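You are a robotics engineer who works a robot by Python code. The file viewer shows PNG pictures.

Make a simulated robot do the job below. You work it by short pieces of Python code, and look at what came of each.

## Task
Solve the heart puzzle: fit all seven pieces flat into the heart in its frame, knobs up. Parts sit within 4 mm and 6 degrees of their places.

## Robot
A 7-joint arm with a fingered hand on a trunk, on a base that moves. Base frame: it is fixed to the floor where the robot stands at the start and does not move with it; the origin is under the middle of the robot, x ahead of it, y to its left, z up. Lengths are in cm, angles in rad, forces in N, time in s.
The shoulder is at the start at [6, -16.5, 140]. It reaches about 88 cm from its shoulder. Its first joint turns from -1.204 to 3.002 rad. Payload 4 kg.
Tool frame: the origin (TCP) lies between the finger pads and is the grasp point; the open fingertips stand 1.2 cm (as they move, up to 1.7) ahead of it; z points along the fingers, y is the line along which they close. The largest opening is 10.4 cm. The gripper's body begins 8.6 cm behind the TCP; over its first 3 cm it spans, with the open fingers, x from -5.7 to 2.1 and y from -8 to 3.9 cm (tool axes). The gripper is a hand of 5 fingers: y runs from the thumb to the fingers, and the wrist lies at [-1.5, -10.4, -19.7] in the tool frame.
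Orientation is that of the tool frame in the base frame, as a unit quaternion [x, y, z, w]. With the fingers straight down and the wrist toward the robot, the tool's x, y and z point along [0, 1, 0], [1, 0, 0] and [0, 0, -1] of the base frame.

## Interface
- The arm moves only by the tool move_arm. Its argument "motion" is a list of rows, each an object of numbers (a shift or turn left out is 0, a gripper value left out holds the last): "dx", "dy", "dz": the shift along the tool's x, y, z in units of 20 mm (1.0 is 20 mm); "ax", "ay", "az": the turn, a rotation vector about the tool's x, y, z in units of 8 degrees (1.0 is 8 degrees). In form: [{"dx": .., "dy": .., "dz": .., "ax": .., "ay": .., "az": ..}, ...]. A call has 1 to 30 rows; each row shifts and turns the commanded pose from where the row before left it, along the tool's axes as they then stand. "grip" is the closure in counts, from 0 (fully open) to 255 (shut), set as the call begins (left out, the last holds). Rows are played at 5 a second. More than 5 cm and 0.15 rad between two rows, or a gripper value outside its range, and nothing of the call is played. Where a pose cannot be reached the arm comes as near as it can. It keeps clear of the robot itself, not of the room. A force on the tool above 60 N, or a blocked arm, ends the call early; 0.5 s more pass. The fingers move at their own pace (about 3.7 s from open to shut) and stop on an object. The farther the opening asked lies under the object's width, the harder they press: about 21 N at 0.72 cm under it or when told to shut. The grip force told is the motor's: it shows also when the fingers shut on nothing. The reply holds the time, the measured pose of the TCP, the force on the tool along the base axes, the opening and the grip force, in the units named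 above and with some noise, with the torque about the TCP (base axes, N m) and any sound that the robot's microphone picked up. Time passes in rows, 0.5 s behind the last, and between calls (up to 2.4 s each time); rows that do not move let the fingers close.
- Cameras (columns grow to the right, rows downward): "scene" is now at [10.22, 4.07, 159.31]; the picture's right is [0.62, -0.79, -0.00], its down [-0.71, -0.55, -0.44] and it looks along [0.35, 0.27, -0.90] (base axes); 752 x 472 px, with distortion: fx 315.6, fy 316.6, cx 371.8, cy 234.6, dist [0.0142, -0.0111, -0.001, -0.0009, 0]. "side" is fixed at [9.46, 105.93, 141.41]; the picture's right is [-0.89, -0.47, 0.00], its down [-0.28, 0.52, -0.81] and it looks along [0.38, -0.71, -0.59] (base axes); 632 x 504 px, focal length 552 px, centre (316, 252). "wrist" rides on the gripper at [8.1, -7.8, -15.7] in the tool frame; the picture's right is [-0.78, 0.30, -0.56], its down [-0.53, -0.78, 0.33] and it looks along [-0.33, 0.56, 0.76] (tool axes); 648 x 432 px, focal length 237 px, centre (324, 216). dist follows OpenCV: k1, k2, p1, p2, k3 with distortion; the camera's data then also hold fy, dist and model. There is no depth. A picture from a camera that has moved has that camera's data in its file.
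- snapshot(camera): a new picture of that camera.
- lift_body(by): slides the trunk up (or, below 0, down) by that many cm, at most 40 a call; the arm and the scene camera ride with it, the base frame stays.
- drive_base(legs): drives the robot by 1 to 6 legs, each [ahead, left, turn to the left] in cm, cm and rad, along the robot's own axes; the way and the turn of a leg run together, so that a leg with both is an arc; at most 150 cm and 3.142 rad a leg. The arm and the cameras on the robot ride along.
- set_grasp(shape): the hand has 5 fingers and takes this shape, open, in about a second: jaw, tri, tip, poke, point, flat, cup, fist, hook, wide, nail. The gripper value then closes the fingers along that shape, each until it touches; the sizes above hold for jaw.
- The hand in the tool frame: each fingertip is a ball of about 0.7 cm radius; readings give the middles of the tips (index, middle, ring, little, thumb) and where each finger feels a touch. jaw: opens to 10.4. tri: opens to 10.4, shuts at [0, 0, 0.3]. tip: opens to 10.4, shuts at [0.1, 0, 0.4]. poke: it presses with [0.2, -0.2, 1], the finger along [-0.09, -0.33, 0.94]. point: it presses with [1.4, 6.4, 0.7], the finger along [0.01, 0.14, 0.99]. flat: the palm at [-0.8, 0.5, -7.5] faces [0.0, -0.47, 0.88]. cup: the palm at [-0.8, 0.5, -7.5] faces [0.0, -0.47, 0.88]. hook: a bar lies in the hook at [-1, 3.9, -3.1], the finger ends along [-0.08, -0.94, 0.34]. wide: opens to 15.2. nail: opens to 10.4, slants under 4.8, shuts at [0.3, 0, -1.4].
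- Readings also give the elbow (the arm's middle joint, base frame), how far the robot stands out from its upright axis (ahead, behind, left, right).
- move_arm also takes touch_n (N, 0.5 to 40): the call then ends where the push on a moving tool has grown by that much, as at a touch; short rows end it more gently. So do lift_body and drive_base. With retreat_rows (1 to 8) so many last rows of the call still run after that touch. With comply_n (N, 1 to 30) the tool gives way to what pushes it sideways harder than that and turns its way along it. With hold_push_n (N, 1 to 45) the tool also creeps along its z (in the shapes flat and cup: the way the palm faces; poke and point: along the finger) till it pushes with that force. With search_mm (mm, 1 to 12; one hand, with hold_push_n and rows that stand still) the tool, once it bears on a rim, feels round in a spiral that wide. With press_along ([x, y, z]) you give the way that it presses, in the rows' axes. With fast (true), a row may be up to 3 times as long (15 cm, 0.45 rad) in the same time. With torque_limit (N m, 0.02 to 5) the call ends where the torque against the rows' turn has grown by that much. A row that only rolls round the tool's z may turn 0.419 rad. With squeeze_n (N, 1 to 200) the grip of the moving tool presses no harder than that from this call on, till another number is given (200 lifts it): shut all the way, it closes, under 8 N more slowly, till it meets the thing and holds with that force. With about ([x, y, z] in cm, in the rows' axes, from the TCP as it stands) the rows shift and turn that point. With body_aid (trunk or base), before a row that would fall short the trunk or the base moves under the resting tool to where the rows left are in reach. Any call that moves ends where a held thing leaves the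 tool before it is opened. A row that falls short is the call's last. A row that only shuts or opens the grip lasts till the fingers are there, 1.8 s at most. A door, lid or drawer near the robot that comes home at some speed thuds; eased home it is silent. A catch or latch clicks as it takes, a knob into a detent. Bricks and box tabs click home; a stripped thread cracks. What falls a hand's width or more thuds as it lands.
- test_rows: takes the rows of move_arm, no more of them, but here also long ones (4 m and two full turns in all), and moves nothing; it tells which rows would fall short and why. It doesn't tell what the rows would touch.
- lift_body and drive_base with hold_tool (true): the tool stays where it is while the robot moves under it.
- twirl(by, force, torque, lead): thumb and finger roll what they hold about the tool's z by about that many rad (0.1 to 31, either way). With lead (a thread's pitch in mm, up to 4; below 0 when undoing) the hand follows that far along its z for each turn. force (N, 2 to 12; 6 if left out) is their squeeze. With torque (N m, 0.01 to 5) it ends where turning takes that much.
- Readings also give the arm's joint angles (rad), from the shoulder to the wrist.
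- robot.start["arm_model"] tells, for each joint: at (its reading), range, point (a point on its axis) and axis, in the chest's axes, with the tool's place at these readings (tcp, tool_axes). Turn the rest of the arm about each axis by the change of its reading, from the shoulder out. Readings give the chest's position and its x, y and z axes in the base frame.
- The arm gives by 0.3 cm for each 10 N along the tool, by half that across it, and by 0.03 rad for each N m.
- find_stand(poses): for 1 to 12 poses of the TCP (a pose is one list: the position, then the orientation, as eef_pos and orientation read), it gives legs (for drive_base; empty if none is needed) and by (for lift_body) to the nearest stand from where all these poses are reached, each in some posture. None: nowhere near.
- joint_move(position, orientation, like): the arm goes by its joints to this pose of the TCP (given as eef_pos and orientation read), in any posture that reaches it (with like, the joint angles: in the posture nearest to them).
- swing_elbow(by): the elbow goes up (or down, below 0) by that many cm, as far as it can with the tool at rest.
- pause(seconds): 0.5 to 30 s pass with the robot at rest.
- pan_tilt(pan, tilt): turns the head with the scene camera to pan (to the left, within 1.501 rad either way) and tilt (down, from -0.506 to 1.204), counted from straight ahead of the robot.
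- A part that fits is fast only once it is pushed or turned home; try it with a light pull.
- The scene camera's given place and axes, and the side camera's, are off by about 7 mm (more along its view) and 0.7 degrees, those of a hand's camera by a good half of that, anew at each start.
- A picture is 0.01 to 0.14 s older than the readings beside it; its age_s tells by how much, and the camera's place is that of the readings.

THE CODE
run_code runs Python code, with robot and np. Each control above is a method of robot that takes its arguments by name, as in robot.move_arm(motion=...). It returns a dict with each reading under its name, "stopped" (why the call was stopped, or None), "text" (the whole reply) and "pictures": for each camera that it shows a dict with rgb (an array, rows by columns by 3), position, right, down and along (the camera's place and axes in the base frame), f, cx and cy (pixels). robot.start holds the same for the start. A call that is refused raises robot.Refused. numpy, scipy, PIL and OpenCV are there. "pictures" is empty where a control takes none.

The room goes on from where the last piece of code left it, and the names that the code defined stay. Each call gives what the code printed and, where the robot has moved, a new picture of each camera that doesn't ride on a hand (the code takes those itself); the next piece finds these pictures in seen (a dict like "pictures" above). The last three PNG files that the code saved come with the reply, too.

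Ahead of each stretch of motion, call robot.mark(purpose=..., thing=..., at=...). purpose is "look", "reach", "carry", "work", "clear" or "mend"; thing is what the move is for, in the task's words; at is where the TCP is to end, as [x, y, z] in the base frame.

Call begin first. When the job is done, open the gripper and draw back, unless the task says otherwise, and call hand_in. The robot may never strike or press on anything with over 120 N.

Request:
begin()

```text
The code runs in /workdir/runs/start0.
time_s: 0.0
eef_pos: [20.98, 23.11, 98.04]
orientation: [0.707, 0.708, -0.001, 0.0]
ft_force: [0.7, 0.1, 0.7]
wrist_torque: [0.01, 0.0, 0.01]
gripper_width: 10.37
grasp_force: 0.1
shape: jaw
fingertips: [[0.68, 5.81, 0.32], [-1.13, 5.91, 0.36], [-2.84, 5.82, 0.0], [-4.32, 5.71, -1.9], [0.09, -5.83, 0.23]]
joint angles: [-0.04, -0.192, -1.41, 1.789, 2.417, 1.782, -1.962]
elbow: [4.98, -7.89, 106.99]
trunk travel left (down, up): [-89.5, 1.5]
robot x, y, heading: [0.05, -0.54, -0.003]
stands out: [28.6, 24.0, 26.5, 24.0]
chest position: [-0.03, 0.01, 140.01]
chest axes: [[1.0, 0.0, -0.0003], [0.0, 1.0, -0.0001], [0.0003, 0.0001, 1.0]]
head pan, tilt: [0.667, 1.114]
at 0 s; pictures: scene, side
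```

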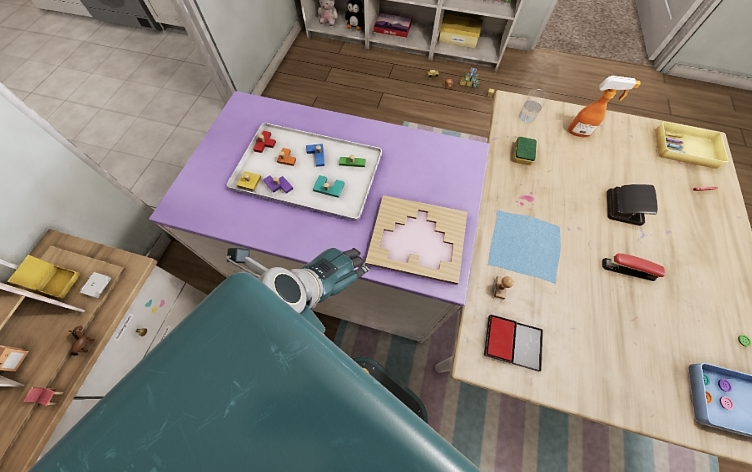

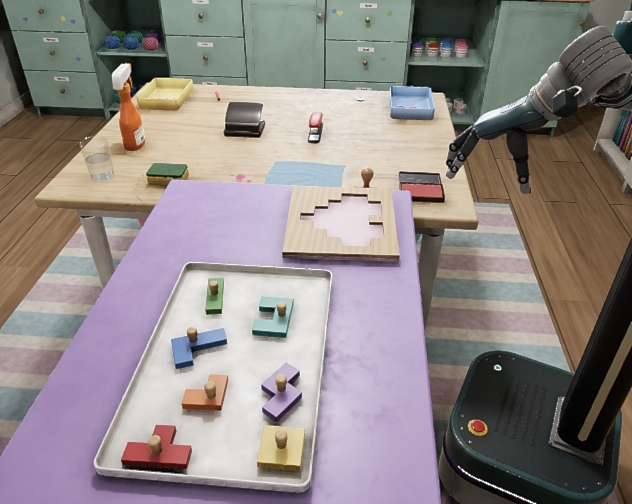

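```python
from PIL import Image
import cv2, json
print(robot.start.keys())
for k,v in robot.start.items():
    if k not in('pictures','text'): print(k,v)
P=robot.start['pictures']
for k,v in P.items():
    print(k,{a:(b if a!='rgb' else b.shape) for a,b in v.items()})
def crop(p,box,s,name):
    im=Image.fromarray(p['rgb'] if isinstance(p,dict) else p).crop(box)
    im=im.resize((im.width*s,im.height*s),Image.BICUBIC); im.save(name)
crop(P['scene'],(215,110,485,300),5,'a.png')
crop(P['side'],(85,250,345,500),5,'b.png')
crop(P['side'],(270,175,410,270),9,'c.png')
```

```text
dict_keys(['stopped', 'text', 'time_s', 'eef_pos', 'orientation', 'ft_force', 'wrist_torque', 'gripper_width', 'grasp_force', 'shape', 'fingertips', 'joint angles', 'elbow', 'trunk travel left (down, up)', 'robot x, y, heading', 'stands out', 'chest position', 'chest axes', 'head pan, tilt', 'pictures', 'arm_model'])
stopped None
time_s 0.0
eef_pos [20.98, 23.11, 98.04]
orientation [0.707, 0.708, -0.001, 0.0]
ft_force [0.7, 0.1, 0.7]
wrist_torque [0.01, 0.0, 0.01]
gripper_width 10.37
grasp_force 0.1
shape jaw
fingertips [[0.68, 5.81, 0.32], [-1.13, 5.91, 0.36], [-2.84, 5.82, 0.0], [-4.32, 5.71, -1.9], [0.09, -5.83, 0.23]]
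joint angles [-0.04, -0.192, -1.41, 1.789, 2.417, 1.782, -1.962]
elbow [4.98, -7.89, 106.99]
trunk travel left (down, up) [-89.5, 1.5]
robot x, y, heading [0.05, -0.54, -0.003]
stands out [28.6, 24.0, 26.5, 24.0]
chest position [-0.03, 0.01, 140.01]
chest axes [[1.0, 0.0, -0.0003], [0.0, 1.0, -0.0001], [0.0003, 0.0001, 1.0]]
head pan, tilt [0.667, 1.114]
arm_model {'at': [-0.03962, -0.19286, -1.41005, 1.78966, 2.41641, 1.78146, -1.9621], 'range': [[-1.15192, 2.96706], [-0.40143, 2.56563], [-2.56563, 2.56563], [0.03491, 2.51327], [-2.86234, 2.86234], [-2.00713, 2.00713], [-3.00197, 3.00197]], 'point': [[5.96, -9.51, -0.01], [5.96, -16.51, -0.01], [5.56, -14.55, -10.01], [4.98, -8.05, -32.99], [6.74, 2.0, -30.81], [10.47, 21.67, -22.3], [13.79, 21.67, -26.69]], 'axis': [[0.0, -1.0, -0.0001], [-0.9992, 0.0, 0.0392], [-0.0385, 0.1916, -0.9807], [0.9851, -0.1571, -0.0694], [0.1717, 0.9041, 0.3914], [-0.7381, 0.3812, -0.5567], [0.6021, -0.0001, -0.7984]], 'slides': [False, False, False, False, False, False, False], 'tcp': [20.93, 23.17, -42.02], 'tool_axes': [[0.0, 1.0, -0.0002], [1.0, 0.0, 0.0004], [0.0004, -0.0002, -1.0]]}
scene {'position': array([ 10.22,   4.07, 159.31]), 'right': array([ 6.179e-01, -7.862e-01, -2.000e-04]), 'down': array([-0.7056, -0.5545, -0.4413]), 'along': array([ 0.3469,  0.2728, -0.8974]), 'f': 315.6, 'cx': 371.8, 'cy': 234.6, 'fy': 316.6, 'dist': array([ 0.0142, -0.0111, -0.001 , -0.0009,  0.    ]), 'model': 'radial', 'age_s': 0.032, 'rgb': (472, 752, 3)}
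wrist {'position': array([ 13.26,  31.31, 113.76]), 'right': array([ 0.2963, -0.7752,  0.5579]), 'down': array([-0.7767, -0.5355, -0.3316]), 'along': array([ 0.5558, -0.3351, -0.7608]), 'f': 236.6, 'cx': 324.0, 'cy': 216.0, 'age_s': 0.043, 'rgb': (432, 648, 3)}
side {'position': array([  9.46, 105.93, 141.41]), 'right': array([-0.8851, -0.4654,  0.    ]), 'down': array([-0.2751,  0.5233, -0.8065]), 'along': array([ 0.3753, -0.7138, -0.5912]), 'f': 552.3, 'cx': 316.0, 'cy': 252.0, 'age_s': 0.033, 'rgb': (504, 632, 3)}
at 0 s; pictures: a.png, b.png, c.png
```

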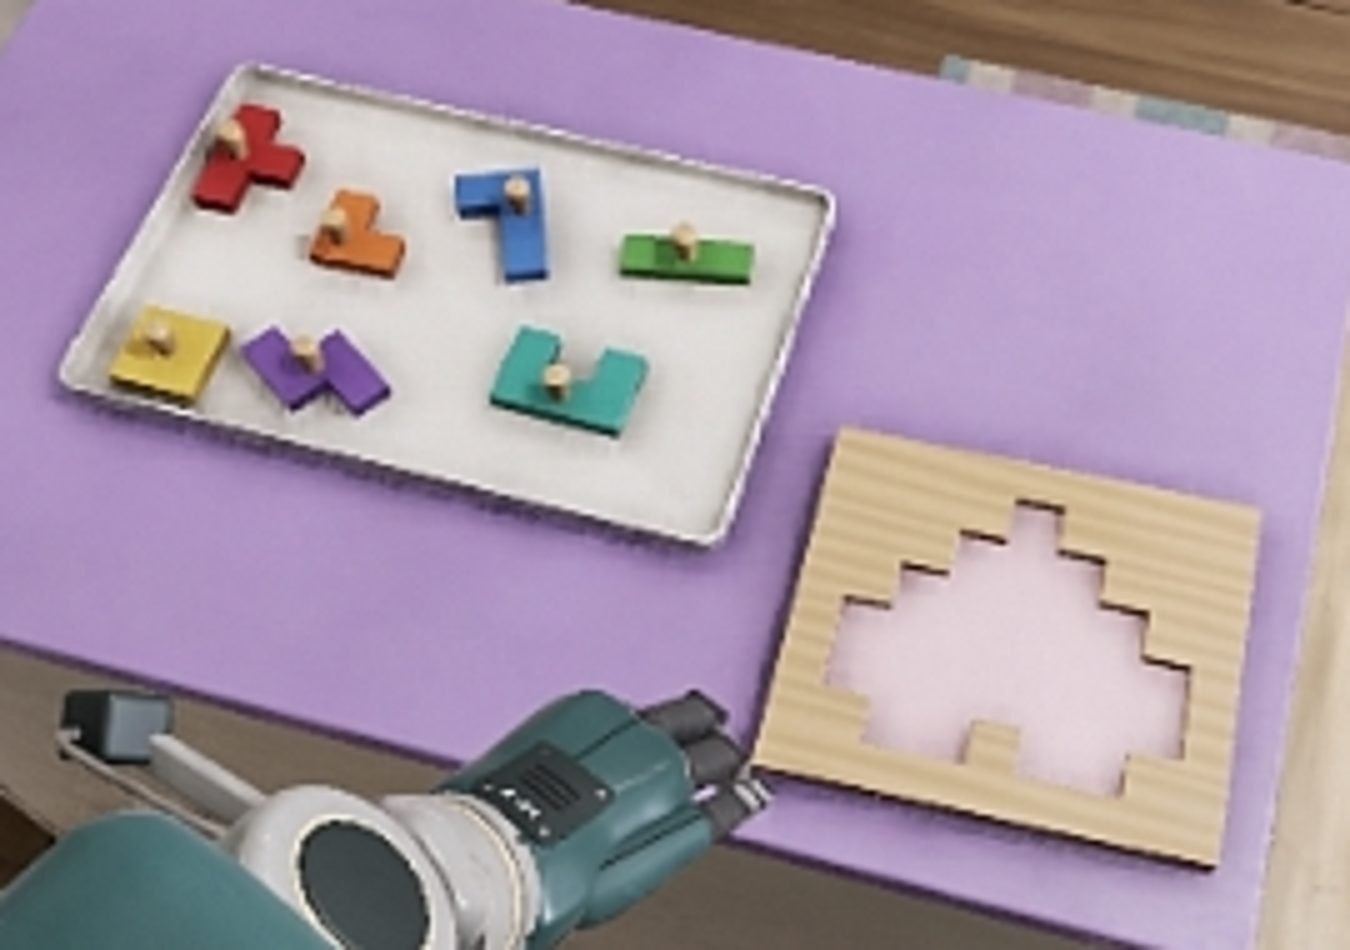

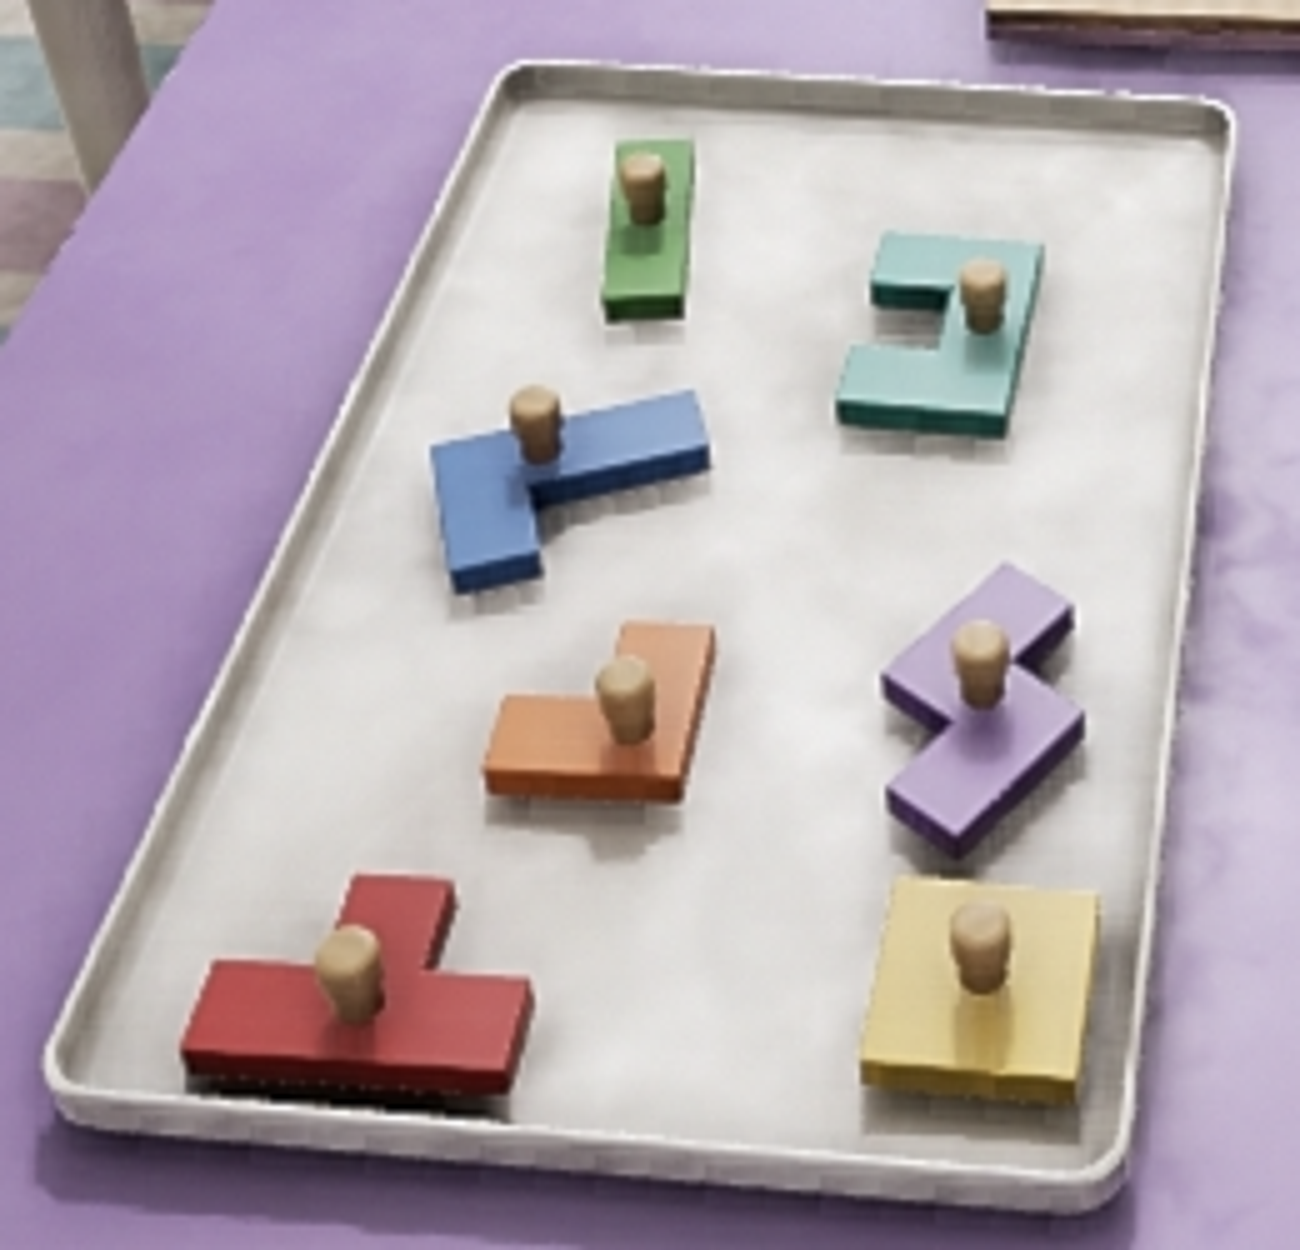

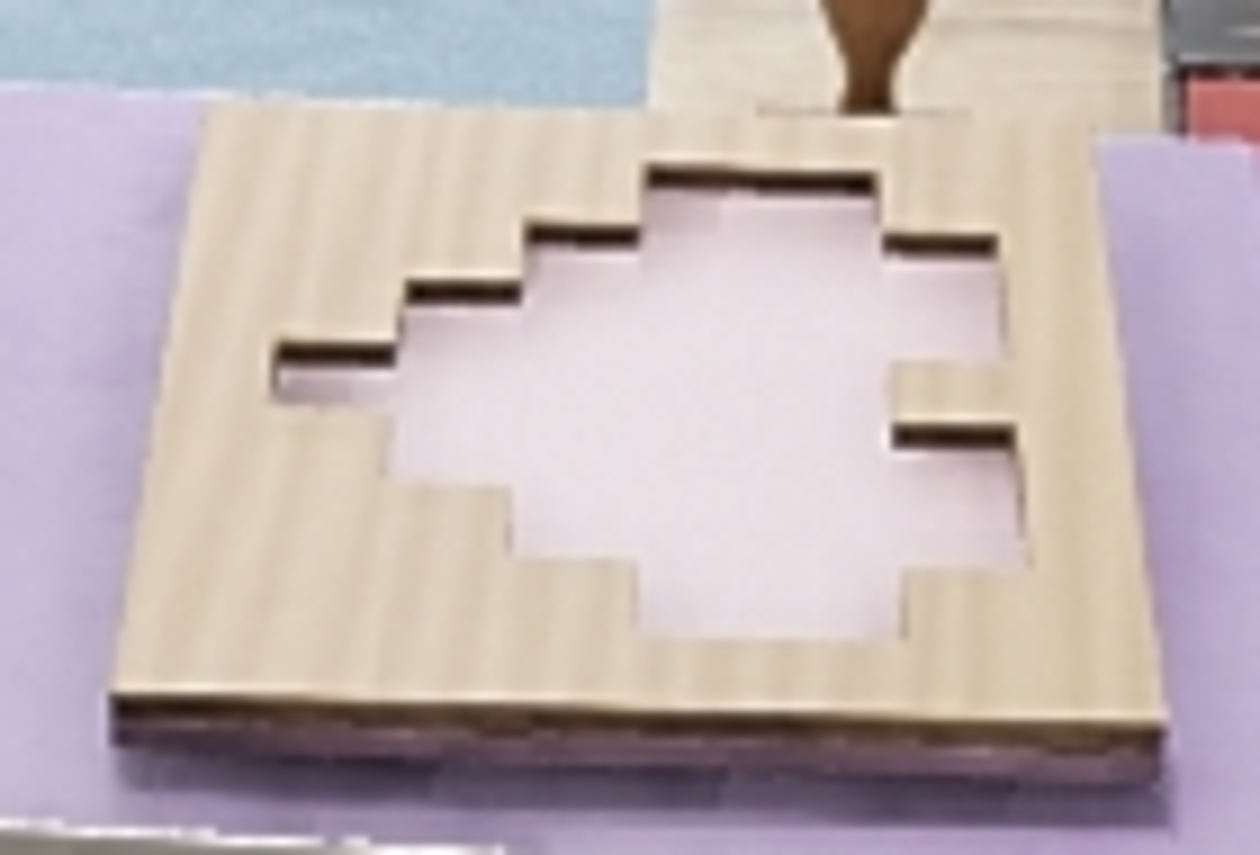

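```python
def snap(cam,n=1):
    ps=[robot.snapshot(camera=cam)['pictures'][cam] for i in range(n)]
    p=dict(ps[-1]); p['rgb']=np.mean([q['rgb'].astype(float) for q in ps],0).round().astype(np.uint8)
    for k in('position','right','down','along'): p[k]=np.mean([q[k] for q in ps],0)
    return p
S0=snap('scene',6); D0=snap('side',6); W0=snap('wrist',4)
print({k:v for k,v in S0.items() if k!='rgb'})
Image.fromarray(W0['rgb']).resize((1296,864),Image.BICUBIC).save('w.png')
crop(S0,(355,185,475,295),10,'a.png')
crop(S0,(220,115,390,225),8,'b.png')
r=robot.snapshot(camera='side'); print(r['text'])
```

```text
{'position': array([ 10.22,   4.07, 159.31]), 'right': array([ 6.179e-01, -7.862e-01, -2.000e-04]), 'down': array([-0.7056, -0.5545, -0.4413]), 'along': array([ 0.3469,  0.2728, -0.8974]), 'f': 315.6, 'cx': 371.8, 'cy': 234.6, 'fy': 316.6, 'dist': array([ 0.0142, -0.0111, -0.001 , -0.0009,  0.    ]), 'model': 'radial', 'age_s': 0.032}
taken
at 0 s; pictures: w.png, a.png, b.png
```

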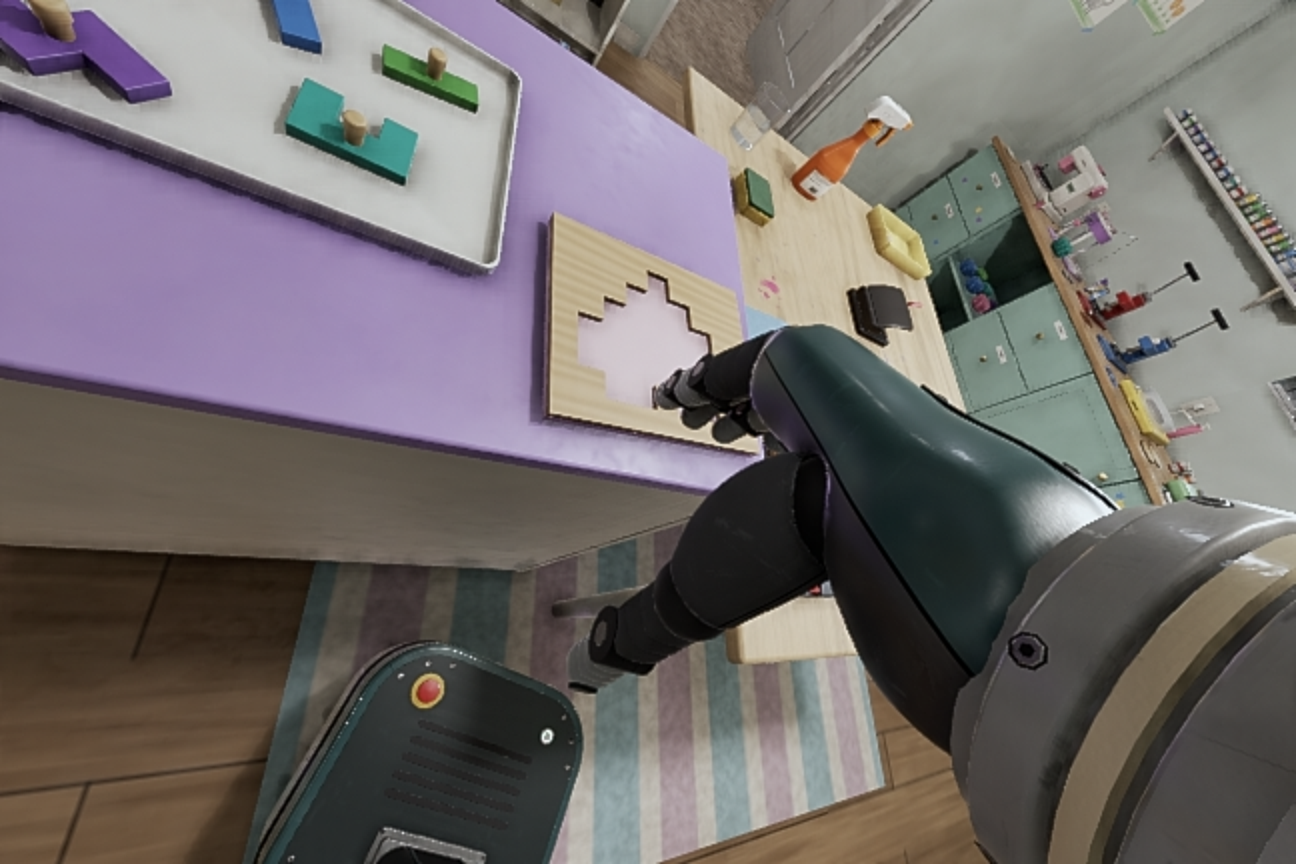

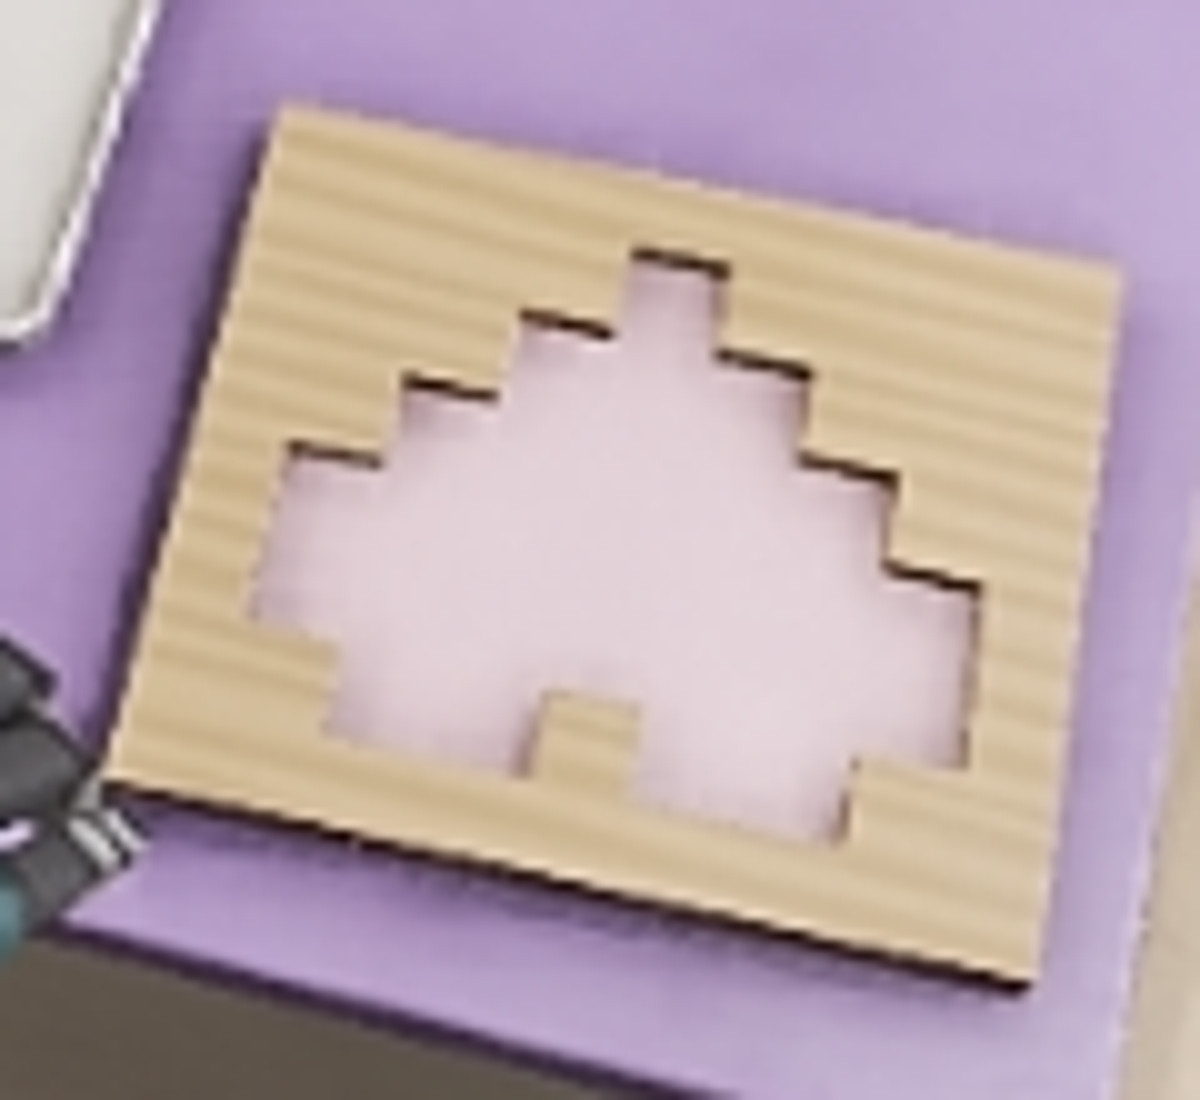

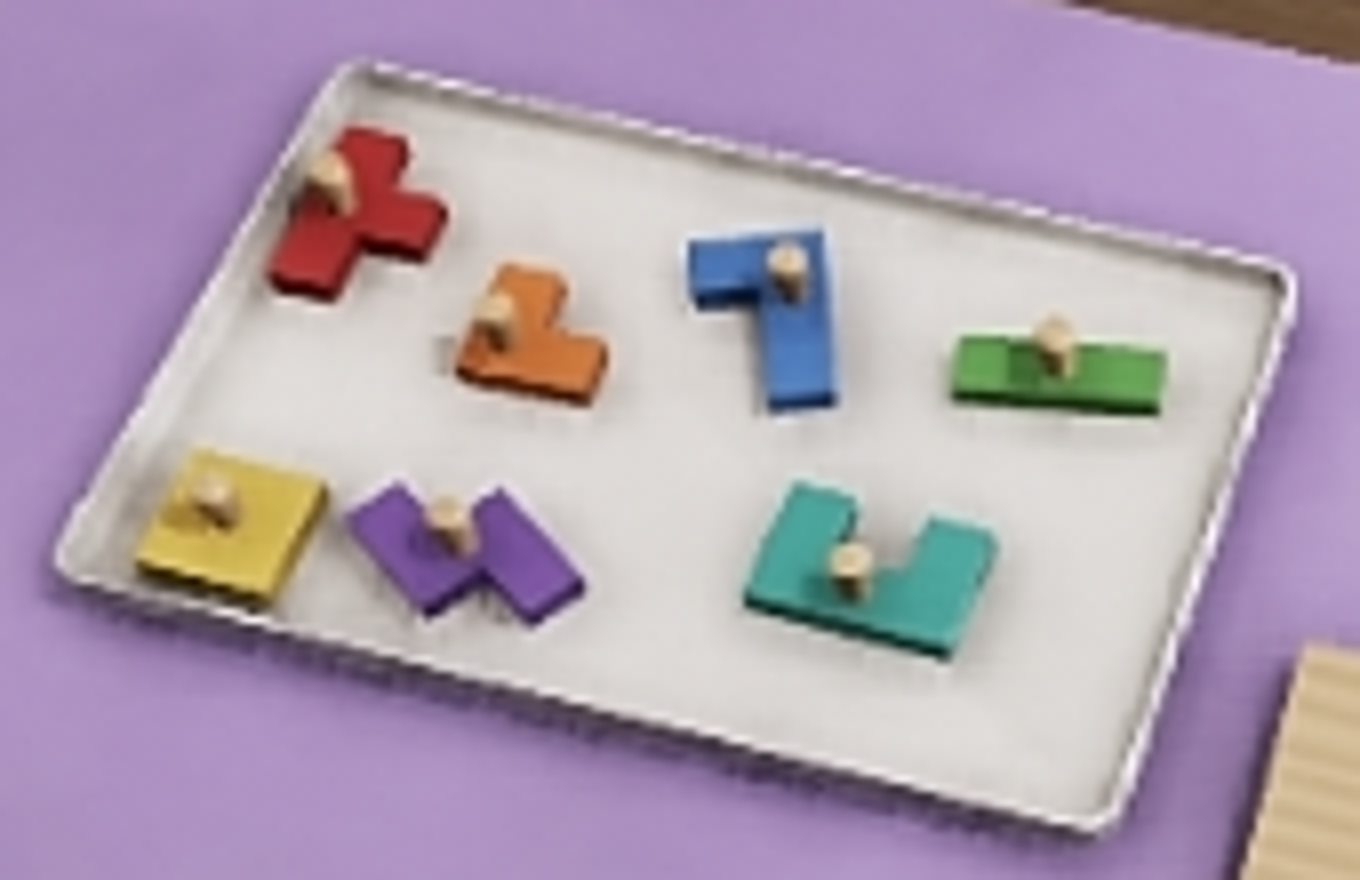

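```python
from scipy.spatial.transform import Rotation as Rot
from scipy.optimize import least_squares
np.set_printoptions(precision=3,suppress=True,linewidth=160)
def camR(p):
    R=np.array([p['right'],p['down'],p['along']],float).T
    u,s,vt=np.linalg.svd(R); return u@vt
def proj(p,X):
    X=np.atleast_2d(X); c=(X-p['position'])@camR(p); x=c[:,0]/c[:,2]; y=c[:,1]/c[:,2]
    if 'dist' in p:
        k1,k2,p1,p2,k3=p['dist']; r2=x*x+y*y; g=1+k1*r2+k2*r2*r2+k3*r2**3
        x,y=x*g+2*p1*x*y+p2*(r2+2*x*x), y*g+p1*(r2+2*y*y)+2*p2*x*y
    return np.stack([p['f']*x+p['cx'],p.get('fy',p['f'])*y+p['cy']],1)
def ray(p,uv):
    uv=np.atleast_2d(np.array(uv,float))
    if 'dist' in p:
        K=np.array([[p['f'],0,p['cx']],[0,p['fy'],p['cy']],[0,0,1]])
        xy=cv2.undistortPoints(uv[:,None,:],K,np.array(p['dist']))[:,0]
    else: xy=(uv-[p['cx'],p['cy']])/p['f']
    d=np.c_[xy,np.ones(len(xy))]@camR(p).T
    return d/np.linalg.norm(d,axis=1)[:,None]
def onz(p,uv,z):
    d=ray(p,uv); return p['position']+d*((z-p['position'][2])/d[:,2])[:,None]
def tri(obs):
    A=np.zeros((3,3));b=np.zeros(3)
    for p,uv in obs:
        d=ray(p,uv)[0]; M=np.eye(3)-np.outer(d,d); A+=M; b+=M@p['position']
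    X=np.linalg.solve(A,b); return X,[ (proj(p,X)[0]-uv).round(1).tolist() for p,uv in obs]
sa=lambda x,y:np.array([355+x/10,185+y/10]); sb=lambda x,y:np.array([220+x/8,115+y/8])
dc=lambda x,y:np.array([270+x/9,175+y/9]); db=lambda x,y:np.array([85+x/5,250+y/5]); w2=lambda x,y:np.array([x/2,y/2])
pts={'f1':(sa(283,102),dc(112,692),w2(554,213)),'f2':(sa(1124,268),dc(208,102),None),'f3':(sa(1034,983),dc(1093,120),None),'f4':(sa(103,778),dc(1168,722),w2(550,413)),
'tip1':(sa(632,245),dc(272,402),w2(648,271)),'tip2':(sa(731,262),dc(277,340),w2(667,279)),
'green':(sb(1054,333),db(642,168),w2(438,54)),'teal':(sb(851,560),db(983,275),w2(354,118)),'blue':(sb(787,260),db(535,403),None),
'purple':(sb(447,512),db(981,640),None),'orange':(sb(493,310),db(625,675),None),'yellow':(sb(210,490),db(980,922),None),'red':(sb(325,172),db(348,950),None),
'tealc':(sb(948,645),db(1044,243),w2(406,176)),'tealc2':(sb(745,592),db(1006,417),w2(286,124))}
for k,v in pts.items():
    print(k,*tri([(p,uv) for p,uv in zip((S0,D0,W0),v) if uv is not None]))
```

```text
f1 [54.085 34.193 79.378] [[-0.1, -1.8], [1.3, 1.2], [0.9, 1.5]]
f2 [64.863 11.048 79.11 ] [[0.7, -1.2], [1.4, 1.1]]
f3 [44.567  1.769 79.292] [[1.0, -1.6], [1.9, 1.1]]
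f4 [33.966 24.883 79.396] [[0.3, -2.4], [1.6, 1.4], [1.1, 2.1]]
tip1 [56.438 22.998 79.501] [[0.2, -1.8], [1.2, 1.2], [0.6, 1.1]]
tip2 [57.788 20.462 79.336] [[-0.1, -1.7], [0.9, 1.3], [0.9, 1.2]]
green [58.261 49.884 81.501] [[-0.2, -2.0], [1.8, 1.2], [0.9, 2.2]]
teal [45.329 49.102 81.437] [[-0.5, -2.1], [1.7, 1.1], [2.1, 3.1]]
blue [54.592 60.414 81.169] [[0.5, -1.2], [2.1, 1.6]]
purple [37.608 62.131 81.22 ] [[0.7, -1.2], [2.5, 1.5]]
orange [45.631 67.793 81.169] [[0.7, -1.4], [2.9, 2.0]]
yellow [32.902 69.999 81.072] [[0.9, -1.3], [3.3, 2.0]]
red [46.452 78.194 81.201] [[0.6, -1.4], [3.3, 2.3]]
tealc [45.619 44.785 79.415] [[-0.3, -2.0], [1.3, 0.8], [1.4, 2.8]]
tealc2 [42.659 52.43  79.256] [[-0.3, -1.8], [1.5, 0.7], [1.7, 2.7]]
at 0 s; pictures: none, as the robot has not moved
```

```python
def rect(p,c,yaw,z,half=(15,15),res=0.03):
    a=np.arange(half[0],-half[0],-res); b=np.arange(half[1],-half[1],-res)
    A,B=np.meshgrid(a,b,indexing='ij'); cs,sn=np.cos(yaw),np.sin(yaw)
    X=np.stack([c[0]+cs*A-sn*B,c[1]+sn*A+cs*B,np.full_like(A,z)],-1)
    uv=proj(p,X.reshape(-1,3)).reshape(A.shape+(2,)).astype(np.float32)-0.5
    return cv2.remap(p['rgb'],uv[...,0],uv[...,1],cv2.INTER_CUBIC)
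cor={'green':[(617,141),(693,140),(683,296),(602,298)],
'teal':[(884,232),(1044,243),(1006,417),(836,402),(850,346),(939,350),(951,287),(871,282)],
'blue':[(431,447),(695,391),(710,443),(529,485),(540,552),(452,571)],
'purple':[(1008,562),(1075,606),(1013,663),(1084,713),(958,835),(886,792),(951,724),(882,677)],
'orange':[(623,623),(715,625),(683,777),(484,768),(504,695),(606,698)],
'yellow':[(897,877),(1100,893),(1078,1075),(861,1057)],
'red':[(354,874),(455,880),(428,970),(531,978),(509,1065),(181,1049),(214,961),(320,965)]}
for k,v in cor.items():
    X=onz(D0,[db(*q) for q in v],79.3)[:,:2]; e=np.roll(X,-1,0)-X
    print(k,np.linalg.norm(e,axis=1).round(2),np.degrees(np.arctan2(e[:,1],e[:,0])).round(0))
Image.fromarray(np.vstack([rect(p,(47,42),np.radians(24.6),79.3,(22,42),0.06) for p in (S0,D0)])).save('a.png')
```

```text
green [2.71 8.3  2.69 8.35] [-151.  123.   30.  -57.]
teal [5.53 8.41 5.49 2.6  2.92 3.06 2.71 2.57] [-158.  111.   21.  -67. -156.  -66.   22.  -67.]
blue [8.31 2.45 5.64 2.88 2.6  5.42] [-135.  136.   46.  135.   45.  -44.]
purple [2.67 2.76 2.75 5.31 2.5  2.85 2.67 5.55] [ 168.   79.  167.   79.   -7.  -97.  -11. -100.]
orange [2.7  5.44 5.56 2.55 2.92 2.77] [-154.  116.   25.  -64. -154.  -63.]
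yellow [5.44 5.36 5.48 5.37] [-158.  113.   22.  -68.]
red [2.74 2.75 2.71 2.49 8.34 2.55 2.78 2.8 ] [-156.  115. -157.  116.   25.  -65. -155.  -67.]
at 0 s; pictures: a.png
```

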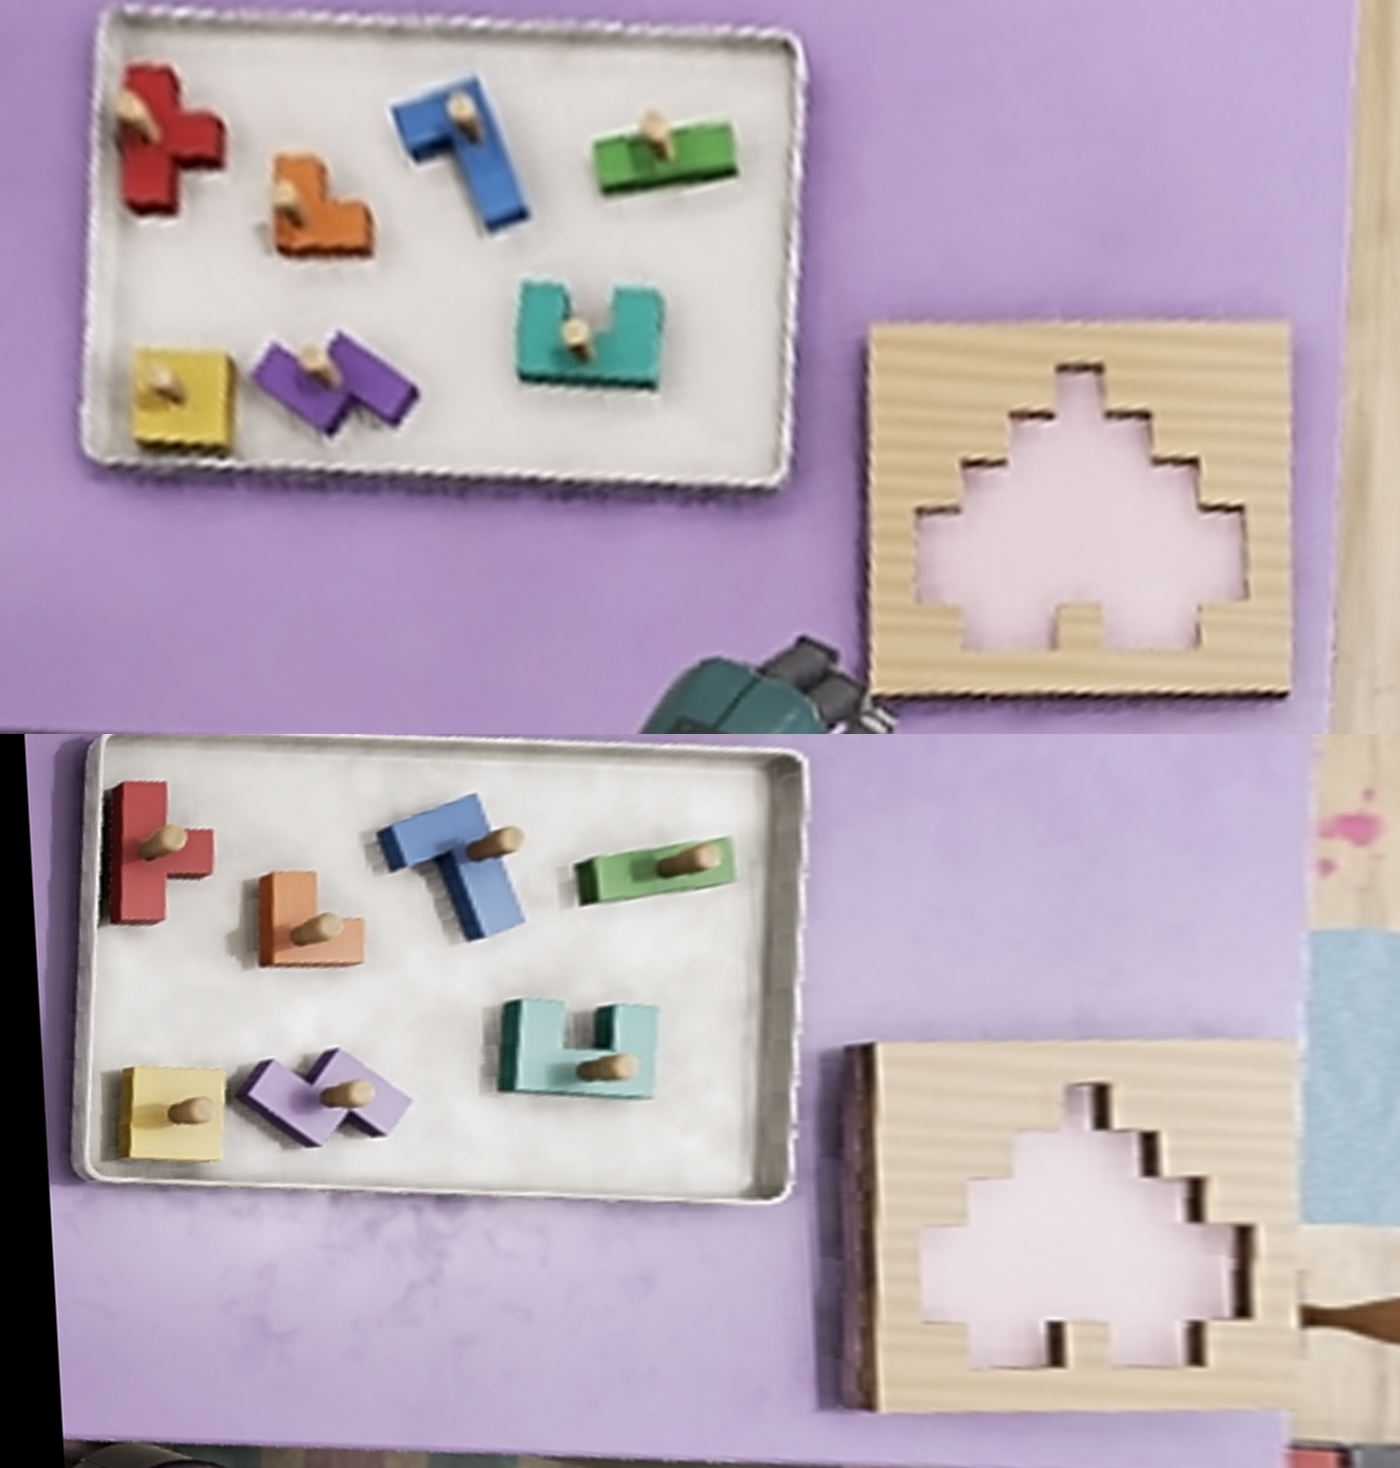

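```python
heart={(0,b) for b in(-2,-1,1,2)}|{(a,b) for a in(1,2) for b in range(-3,4)}|{(3,b) for b in range(-2,3)}|{(4,b) for b in(-1,0,1)}|{(5,0)}
CELLS={'red':[(-1,0),(0,0),(1,0),(0,-1)],'orange':[(0,0),(1,0),(0,-1)],'blue':[(0,0),(-1,0),(-2,0),(0,1)],'green':[(0,-1),(0,0),(0,1)],
'yellow':[(0,0),(1,0),(0,1),(1,1)],'teal':[(0,-1),(0,0),(0,1),(1,1),(1,-1)],'purple':[(1,0),(0,0),(0,-1),(-1,-1)]}
yaw0={'red':0,'orange':1,'blue':21,'green':8,'yellow':-2.5,'teal':-3,'purple':54.4}
def rotc(c,k):
    a,b=c
    for i in range(k%4): a,b=-b,a
    return a,b
wrapd=lambda d:(d+180)%360-180
opts={}
for n,cs in CELLS.items():
    o={}
    for k in sorted(range(4),key=lambda k:abs(wrapd(90*k-yaw0[n]))):
        for h in heart:
            s=frozenset((h[0]+rotc(c,k)[0],h[1]+rotc(c,k)[1]) for c in cs)
            if s<=heart and s not in o: o[s]=(k,h)
    opts[n]=o
sols=[]
def rec(left,names,cur):
    if not names: sols.append(dict(cur)); return
    c=min(left)
    for n in names:
        for s,v in opts[n].items():
            if c in s and s<=left: rec(left-s,[m for m in names if m!=n],cur+[(n,(s,v))])
rec(frozenset(heart),list(CELLS),[])
print(len(sols))
sols.sort(key=lambda s:sum(wrapd(90*s[n][1][0]-yaw0[n])**2 for n in s))
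for i,s in enumerate(sols[:14]):
    print(i,{n:wrapd(90*s[n][1][0]-yaw0[n]) for n in CELLS})
    for a in range(5,-1,-1): print('   ',' '.join(next((n[0].upper() for n in s if (a,b) in s[n][0]),'.') for b in range(3,-4,-1)))
```

```text
1
0 {'red': 90, 'orange': -91, 'blue': 69, 'green': -8, 'yellow': 2.5, 'teal': -177, 'purple': -54.400000000000006}
    . . . R . . .
    . . R R R . .
    . Y Y B B B .
    P Y Y B G G G
    P P T T T O O
    . P T . T O .
at 0 s; pictures: none, as the robot has not moved
```

```python
SOL=sols[0]
TH=np.radians(24.6); E=np.array([[np.cos(TH),np.sin(TH)],[-np.sin(TH),np.cos(TH)]])
ab=lambda X:np.atleast_2d(X)[:,:2]@E.T
print('btn',tri([(D0,np.array([478,427.])),(W0,w2(428,690))]))
print('edge side',ab(onz(D0,[(411,191),(440,500)],77.8)))
print('edge scene',ab(onz(S0,[(150,218),(465,303)],77.8)))
print('cab bottom',ab(onz(W0,[w2(0,545),w2(520,570)],0)),ab(onz(S0,[(420,342),(330,314)],0)))
for z in (15,25,30):
    print(z,onz(D0,[(440,465),(450,420),(470,370),(490,353),(540,358)],z)[:,:2].round(1).tolist(),onz(W0,[w2(400,645),w2(500,655),w2(565,700),w2(582,750),w2(300,760)],z)[:,:2].round(1).tolist())
AM=robot.start['arm_model']
q0=np.array(AM['at']);AX=np.array(AM['axis']);AX/=np.linalg.norm(AX,axis=1)[:,None];PT=np.array(AM['point']);RG=np.array(AM['range'])
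def fk(q):
    R=np.eye(3);t=np.zeros(3);pts=[];axs=[]
    for i in range(7):
        pts.append(R@PT[i]+t);axs.append(R@AX[i])
        Ri=cv2.Rodrigues(AX[i]*(q[i]-q0[i]))[0]
        t=t+R@(PT[i]-Ri@PT[i]);R=R@Ri
    return R@np.array(AM['tcp'])+t,R@np.array(AM['tool_axes']).T,np.array(pts),np.array(axs)
def Rtool(psi):  # psi deg: heading of tool y
    c,s=np.cos(np.radians(psi)),np.sin(np.radians(psi))
    return np.array([[-s,c,0],[c,s,0],[0,0,-1.]]).T
def pose(p,psi): return list(map(float,p))+Rot.from_matrix(Rtool(psi)).as_quat().tolist()
xy=lambda a,b:np.array([a,b])@E
ps=[pose([*xy(75.3,51.3),81],24.6-30),pose([*xy(57,-4),81],24.6+60),pose([45.3,49.1,81],24.6+80),pose([*xy(48,-4),81],24.6-97),pose([*xy(51,-10),81],0),pose([32.9,70,81],24)]
print(robot.find_stand(poses=ps)['text'])
```

```text
btn (array([13.126, 11.553, 24.692]), [[1.1, 0.4], [0.4, -0.9]])
edge side [[ 36.981 -19.085]
 [ 39.715  55.514]]
edge scene [[ 39.9    73.404]
 [ 36.418 -19.338]]
cab bottom [[ 40.48   62.597]
 [ 37.423 -17.633]] [[ 36.694 -18.229]
 [ 39.317  27.814]]
15 [[19.3, 19.6], [21.1, 5.1], [21.0, -15.2], [17.4, -24.9], [3.3, -30.0]] [[17.4, 17.4], [22.0, 0.1], [19.3, -16.1], [12.6, -23.3], [-0.9, 21.7]]
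25 [[18.6, 26.4], [20.2, 13.0], [20.1, -5.6], [16.7, -14.6], [3.8, -19.2]] [[17.0, 18.8], [21.2, 3.3], [18.7, -11.3], [12.6, -17.8], [0.6, 22.7]]
30 [[18.2, 29.8], [19.7, 17.0], [19.6, -0.8], [16.4, -9.4], [4.0, -13.9]] [[16.8, 19.5], [20.7, 4.8], [18.4, -8.9], [12.7, -15.0], [1.3, 23.2]]
legs: [[-7.5, 45.0, 0.0], [0.0, 0.0, 0.524]]
by: -40.0
at 0 s; pictures: scene, side
```

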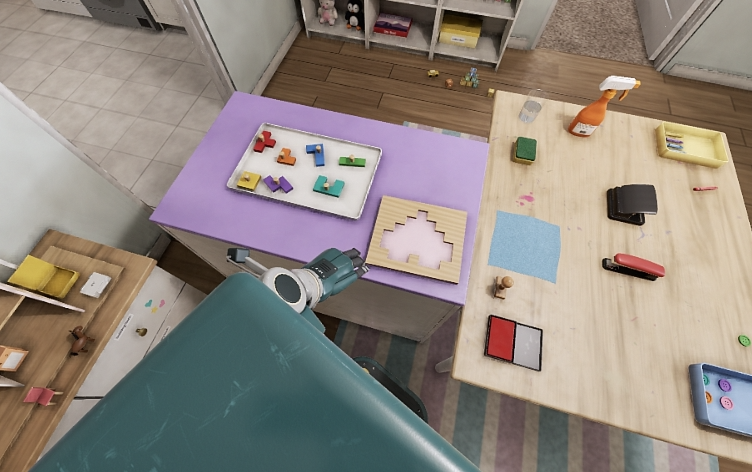

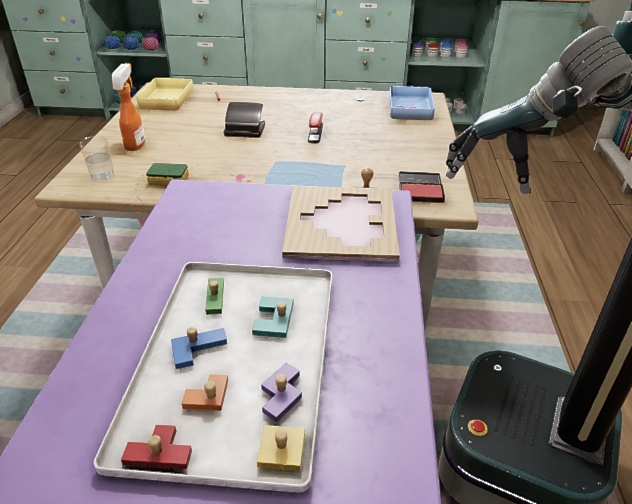

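```python
ims=[]
for box in [(135,425,175,465),(261,420,301,460),(190,372,230,412)]:
    ims.append(np.array(Image.fromarray(D0['rgb']).crop(box).resize((480,480),Image.BICUBIC)))
ims2=[]
for box in [(157,44,197,84),(198,14,238,54),(8,0,48,40)]:
    ims2.append(np.array(Image.fromarray(W0['rgb']).crop(box).resize((480,480),Image.BICUBIC)))
Image.fromarray(np.vstack([np.hstack(ims),np.hstack(ims2)])).save('a.png')
print('dresser floor',onz(S0,[(205,292),(158,266),(172,240)],0)[:,:2],ab(onz(S0,[(205,292),(158,266),(172,240)],0)))
for z in (40,50,60,70): print(z,onz(S0,[(156,261),(50,229),(55,440)],z)[:,:2].round(0).tolist(),ab(onz(S0,[(156,261),(50,229),(55,440)],z)).round(0).tolist())
```

```text
dresser floor [[ -7.05   99.645]
 [-13.358 130.601]
 [  0.637 137.545]] [[ 35.07   93.536]
 [ 42.221 124.307]
 [ 57.837 124.795]]
40 [[-7.0, 101.0], [-26.0, 149.0], [-64.0, 75.0]] [[36.0, 95.0], [39.0, 146.0], [-27.0, 94.0]]
50 [[-5.0, 93.0], [-23.0, 137.0], [-57.0, 69.0]] [[34.0, 87.0], [36.0, 134.0], [-24.0, 86.0]]
60 [[-4.0, 85.0], [-20.0, 125.0], [-51.0, 63.0]] [[32.0, 79.0], [34.0, 121.0], [-20.0, 78.0]]
70 [[-2.0, 77.0], [-17.0, 112.0], [-45.0, 57.0]] [[30.0, 71.0], [32.0, 109.0], [-17.0, 71.0]]
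at 0 s; pictures: a.png
```

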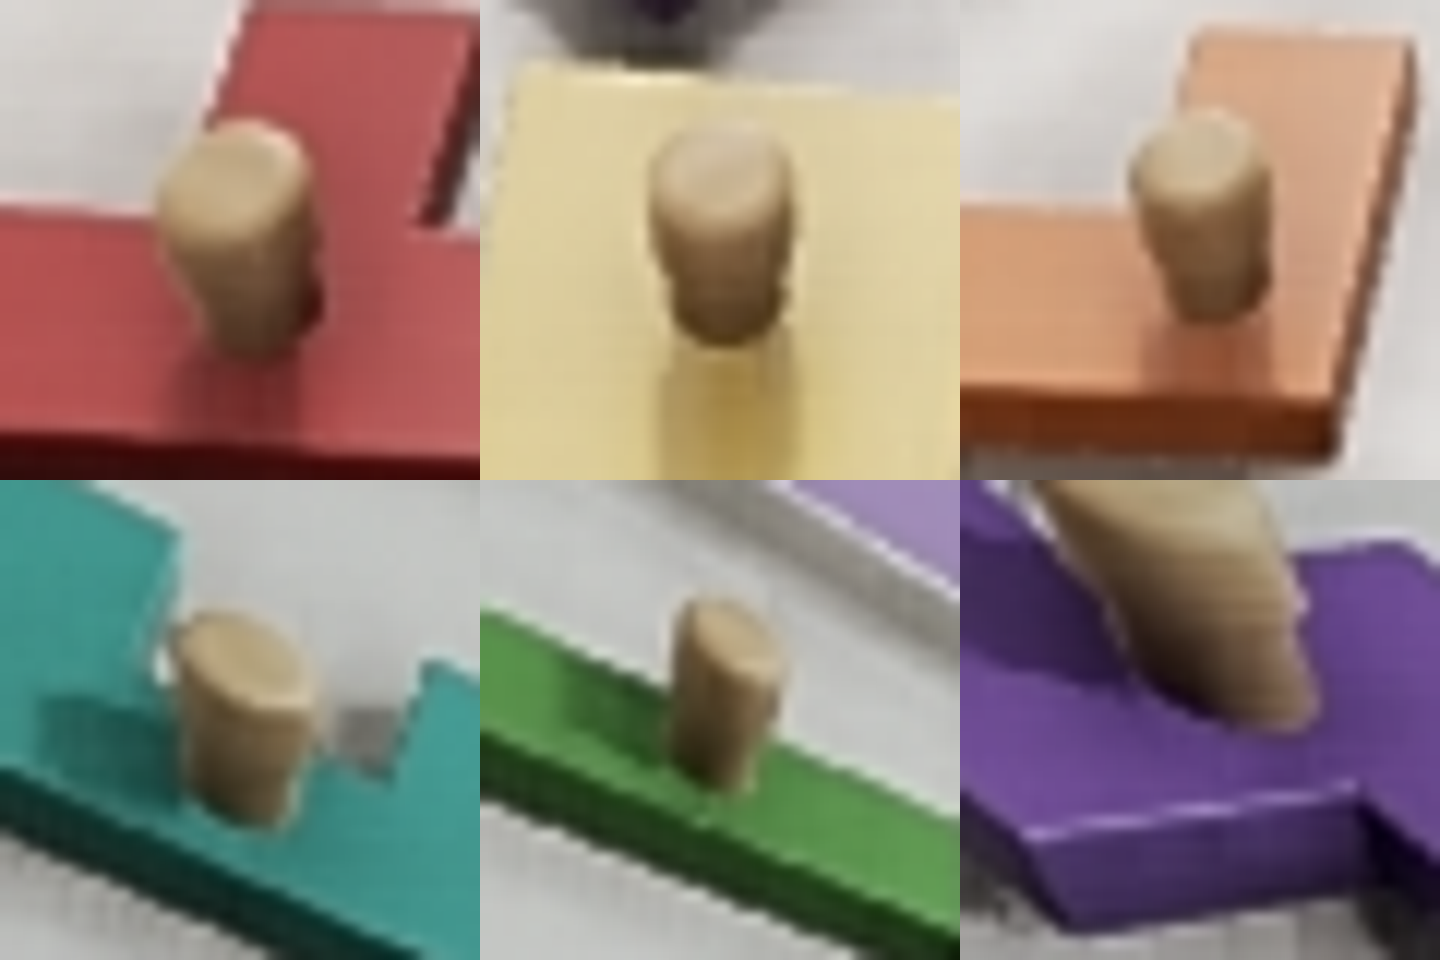

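```python
p_,R_,pts_,axs_=fk(np.zeros(7)); print(p_,R_,pts_,axs_,sep='\n')
print('wrist in tool',R_.T@(pts_[5]-p_))
print(ab(onz(W0,[(0,275),(0,330),(0,380),(0,432)],0)))
```

```text
[  2.471 -15.008 -88.053]
[[ 0.     0.799 -0.601]
 [ 1.    -0.     0.   ]
 [-0.    -0.601 -0.799]]
[[  5.96   -9.51   -0.01 ]
 [  5.96  -16.51   -0.01 ]
 [  5.956 -16.505 -10.208]
 [  7.967 -16.508 -34.012]
 [  5.98  -16.512 -44.254]
 [  5.991 -16.518 -66.008]
 [  5.991 -16.511 -71.512]]
[[ 0.    -1.    -0.   ]
 [-1.     0.    -0.   ]
 [ 0.    -0.    -1.   ]
 [-0.    -1.     0.   ]
 [ 0.     0.    -1.   ]
 [-0.    -1.    -0.   ]
 [ 0.001  0.    -1.   ]]
wrist in tool [ -1.51  -10.443 -19.73 ]
[[39.752 62.388]
 [24.495 58.015]
 [11.788 54.374]
 [-0.393 50.883]]
at 0 s; pictures: none, as the robot has not moved
```

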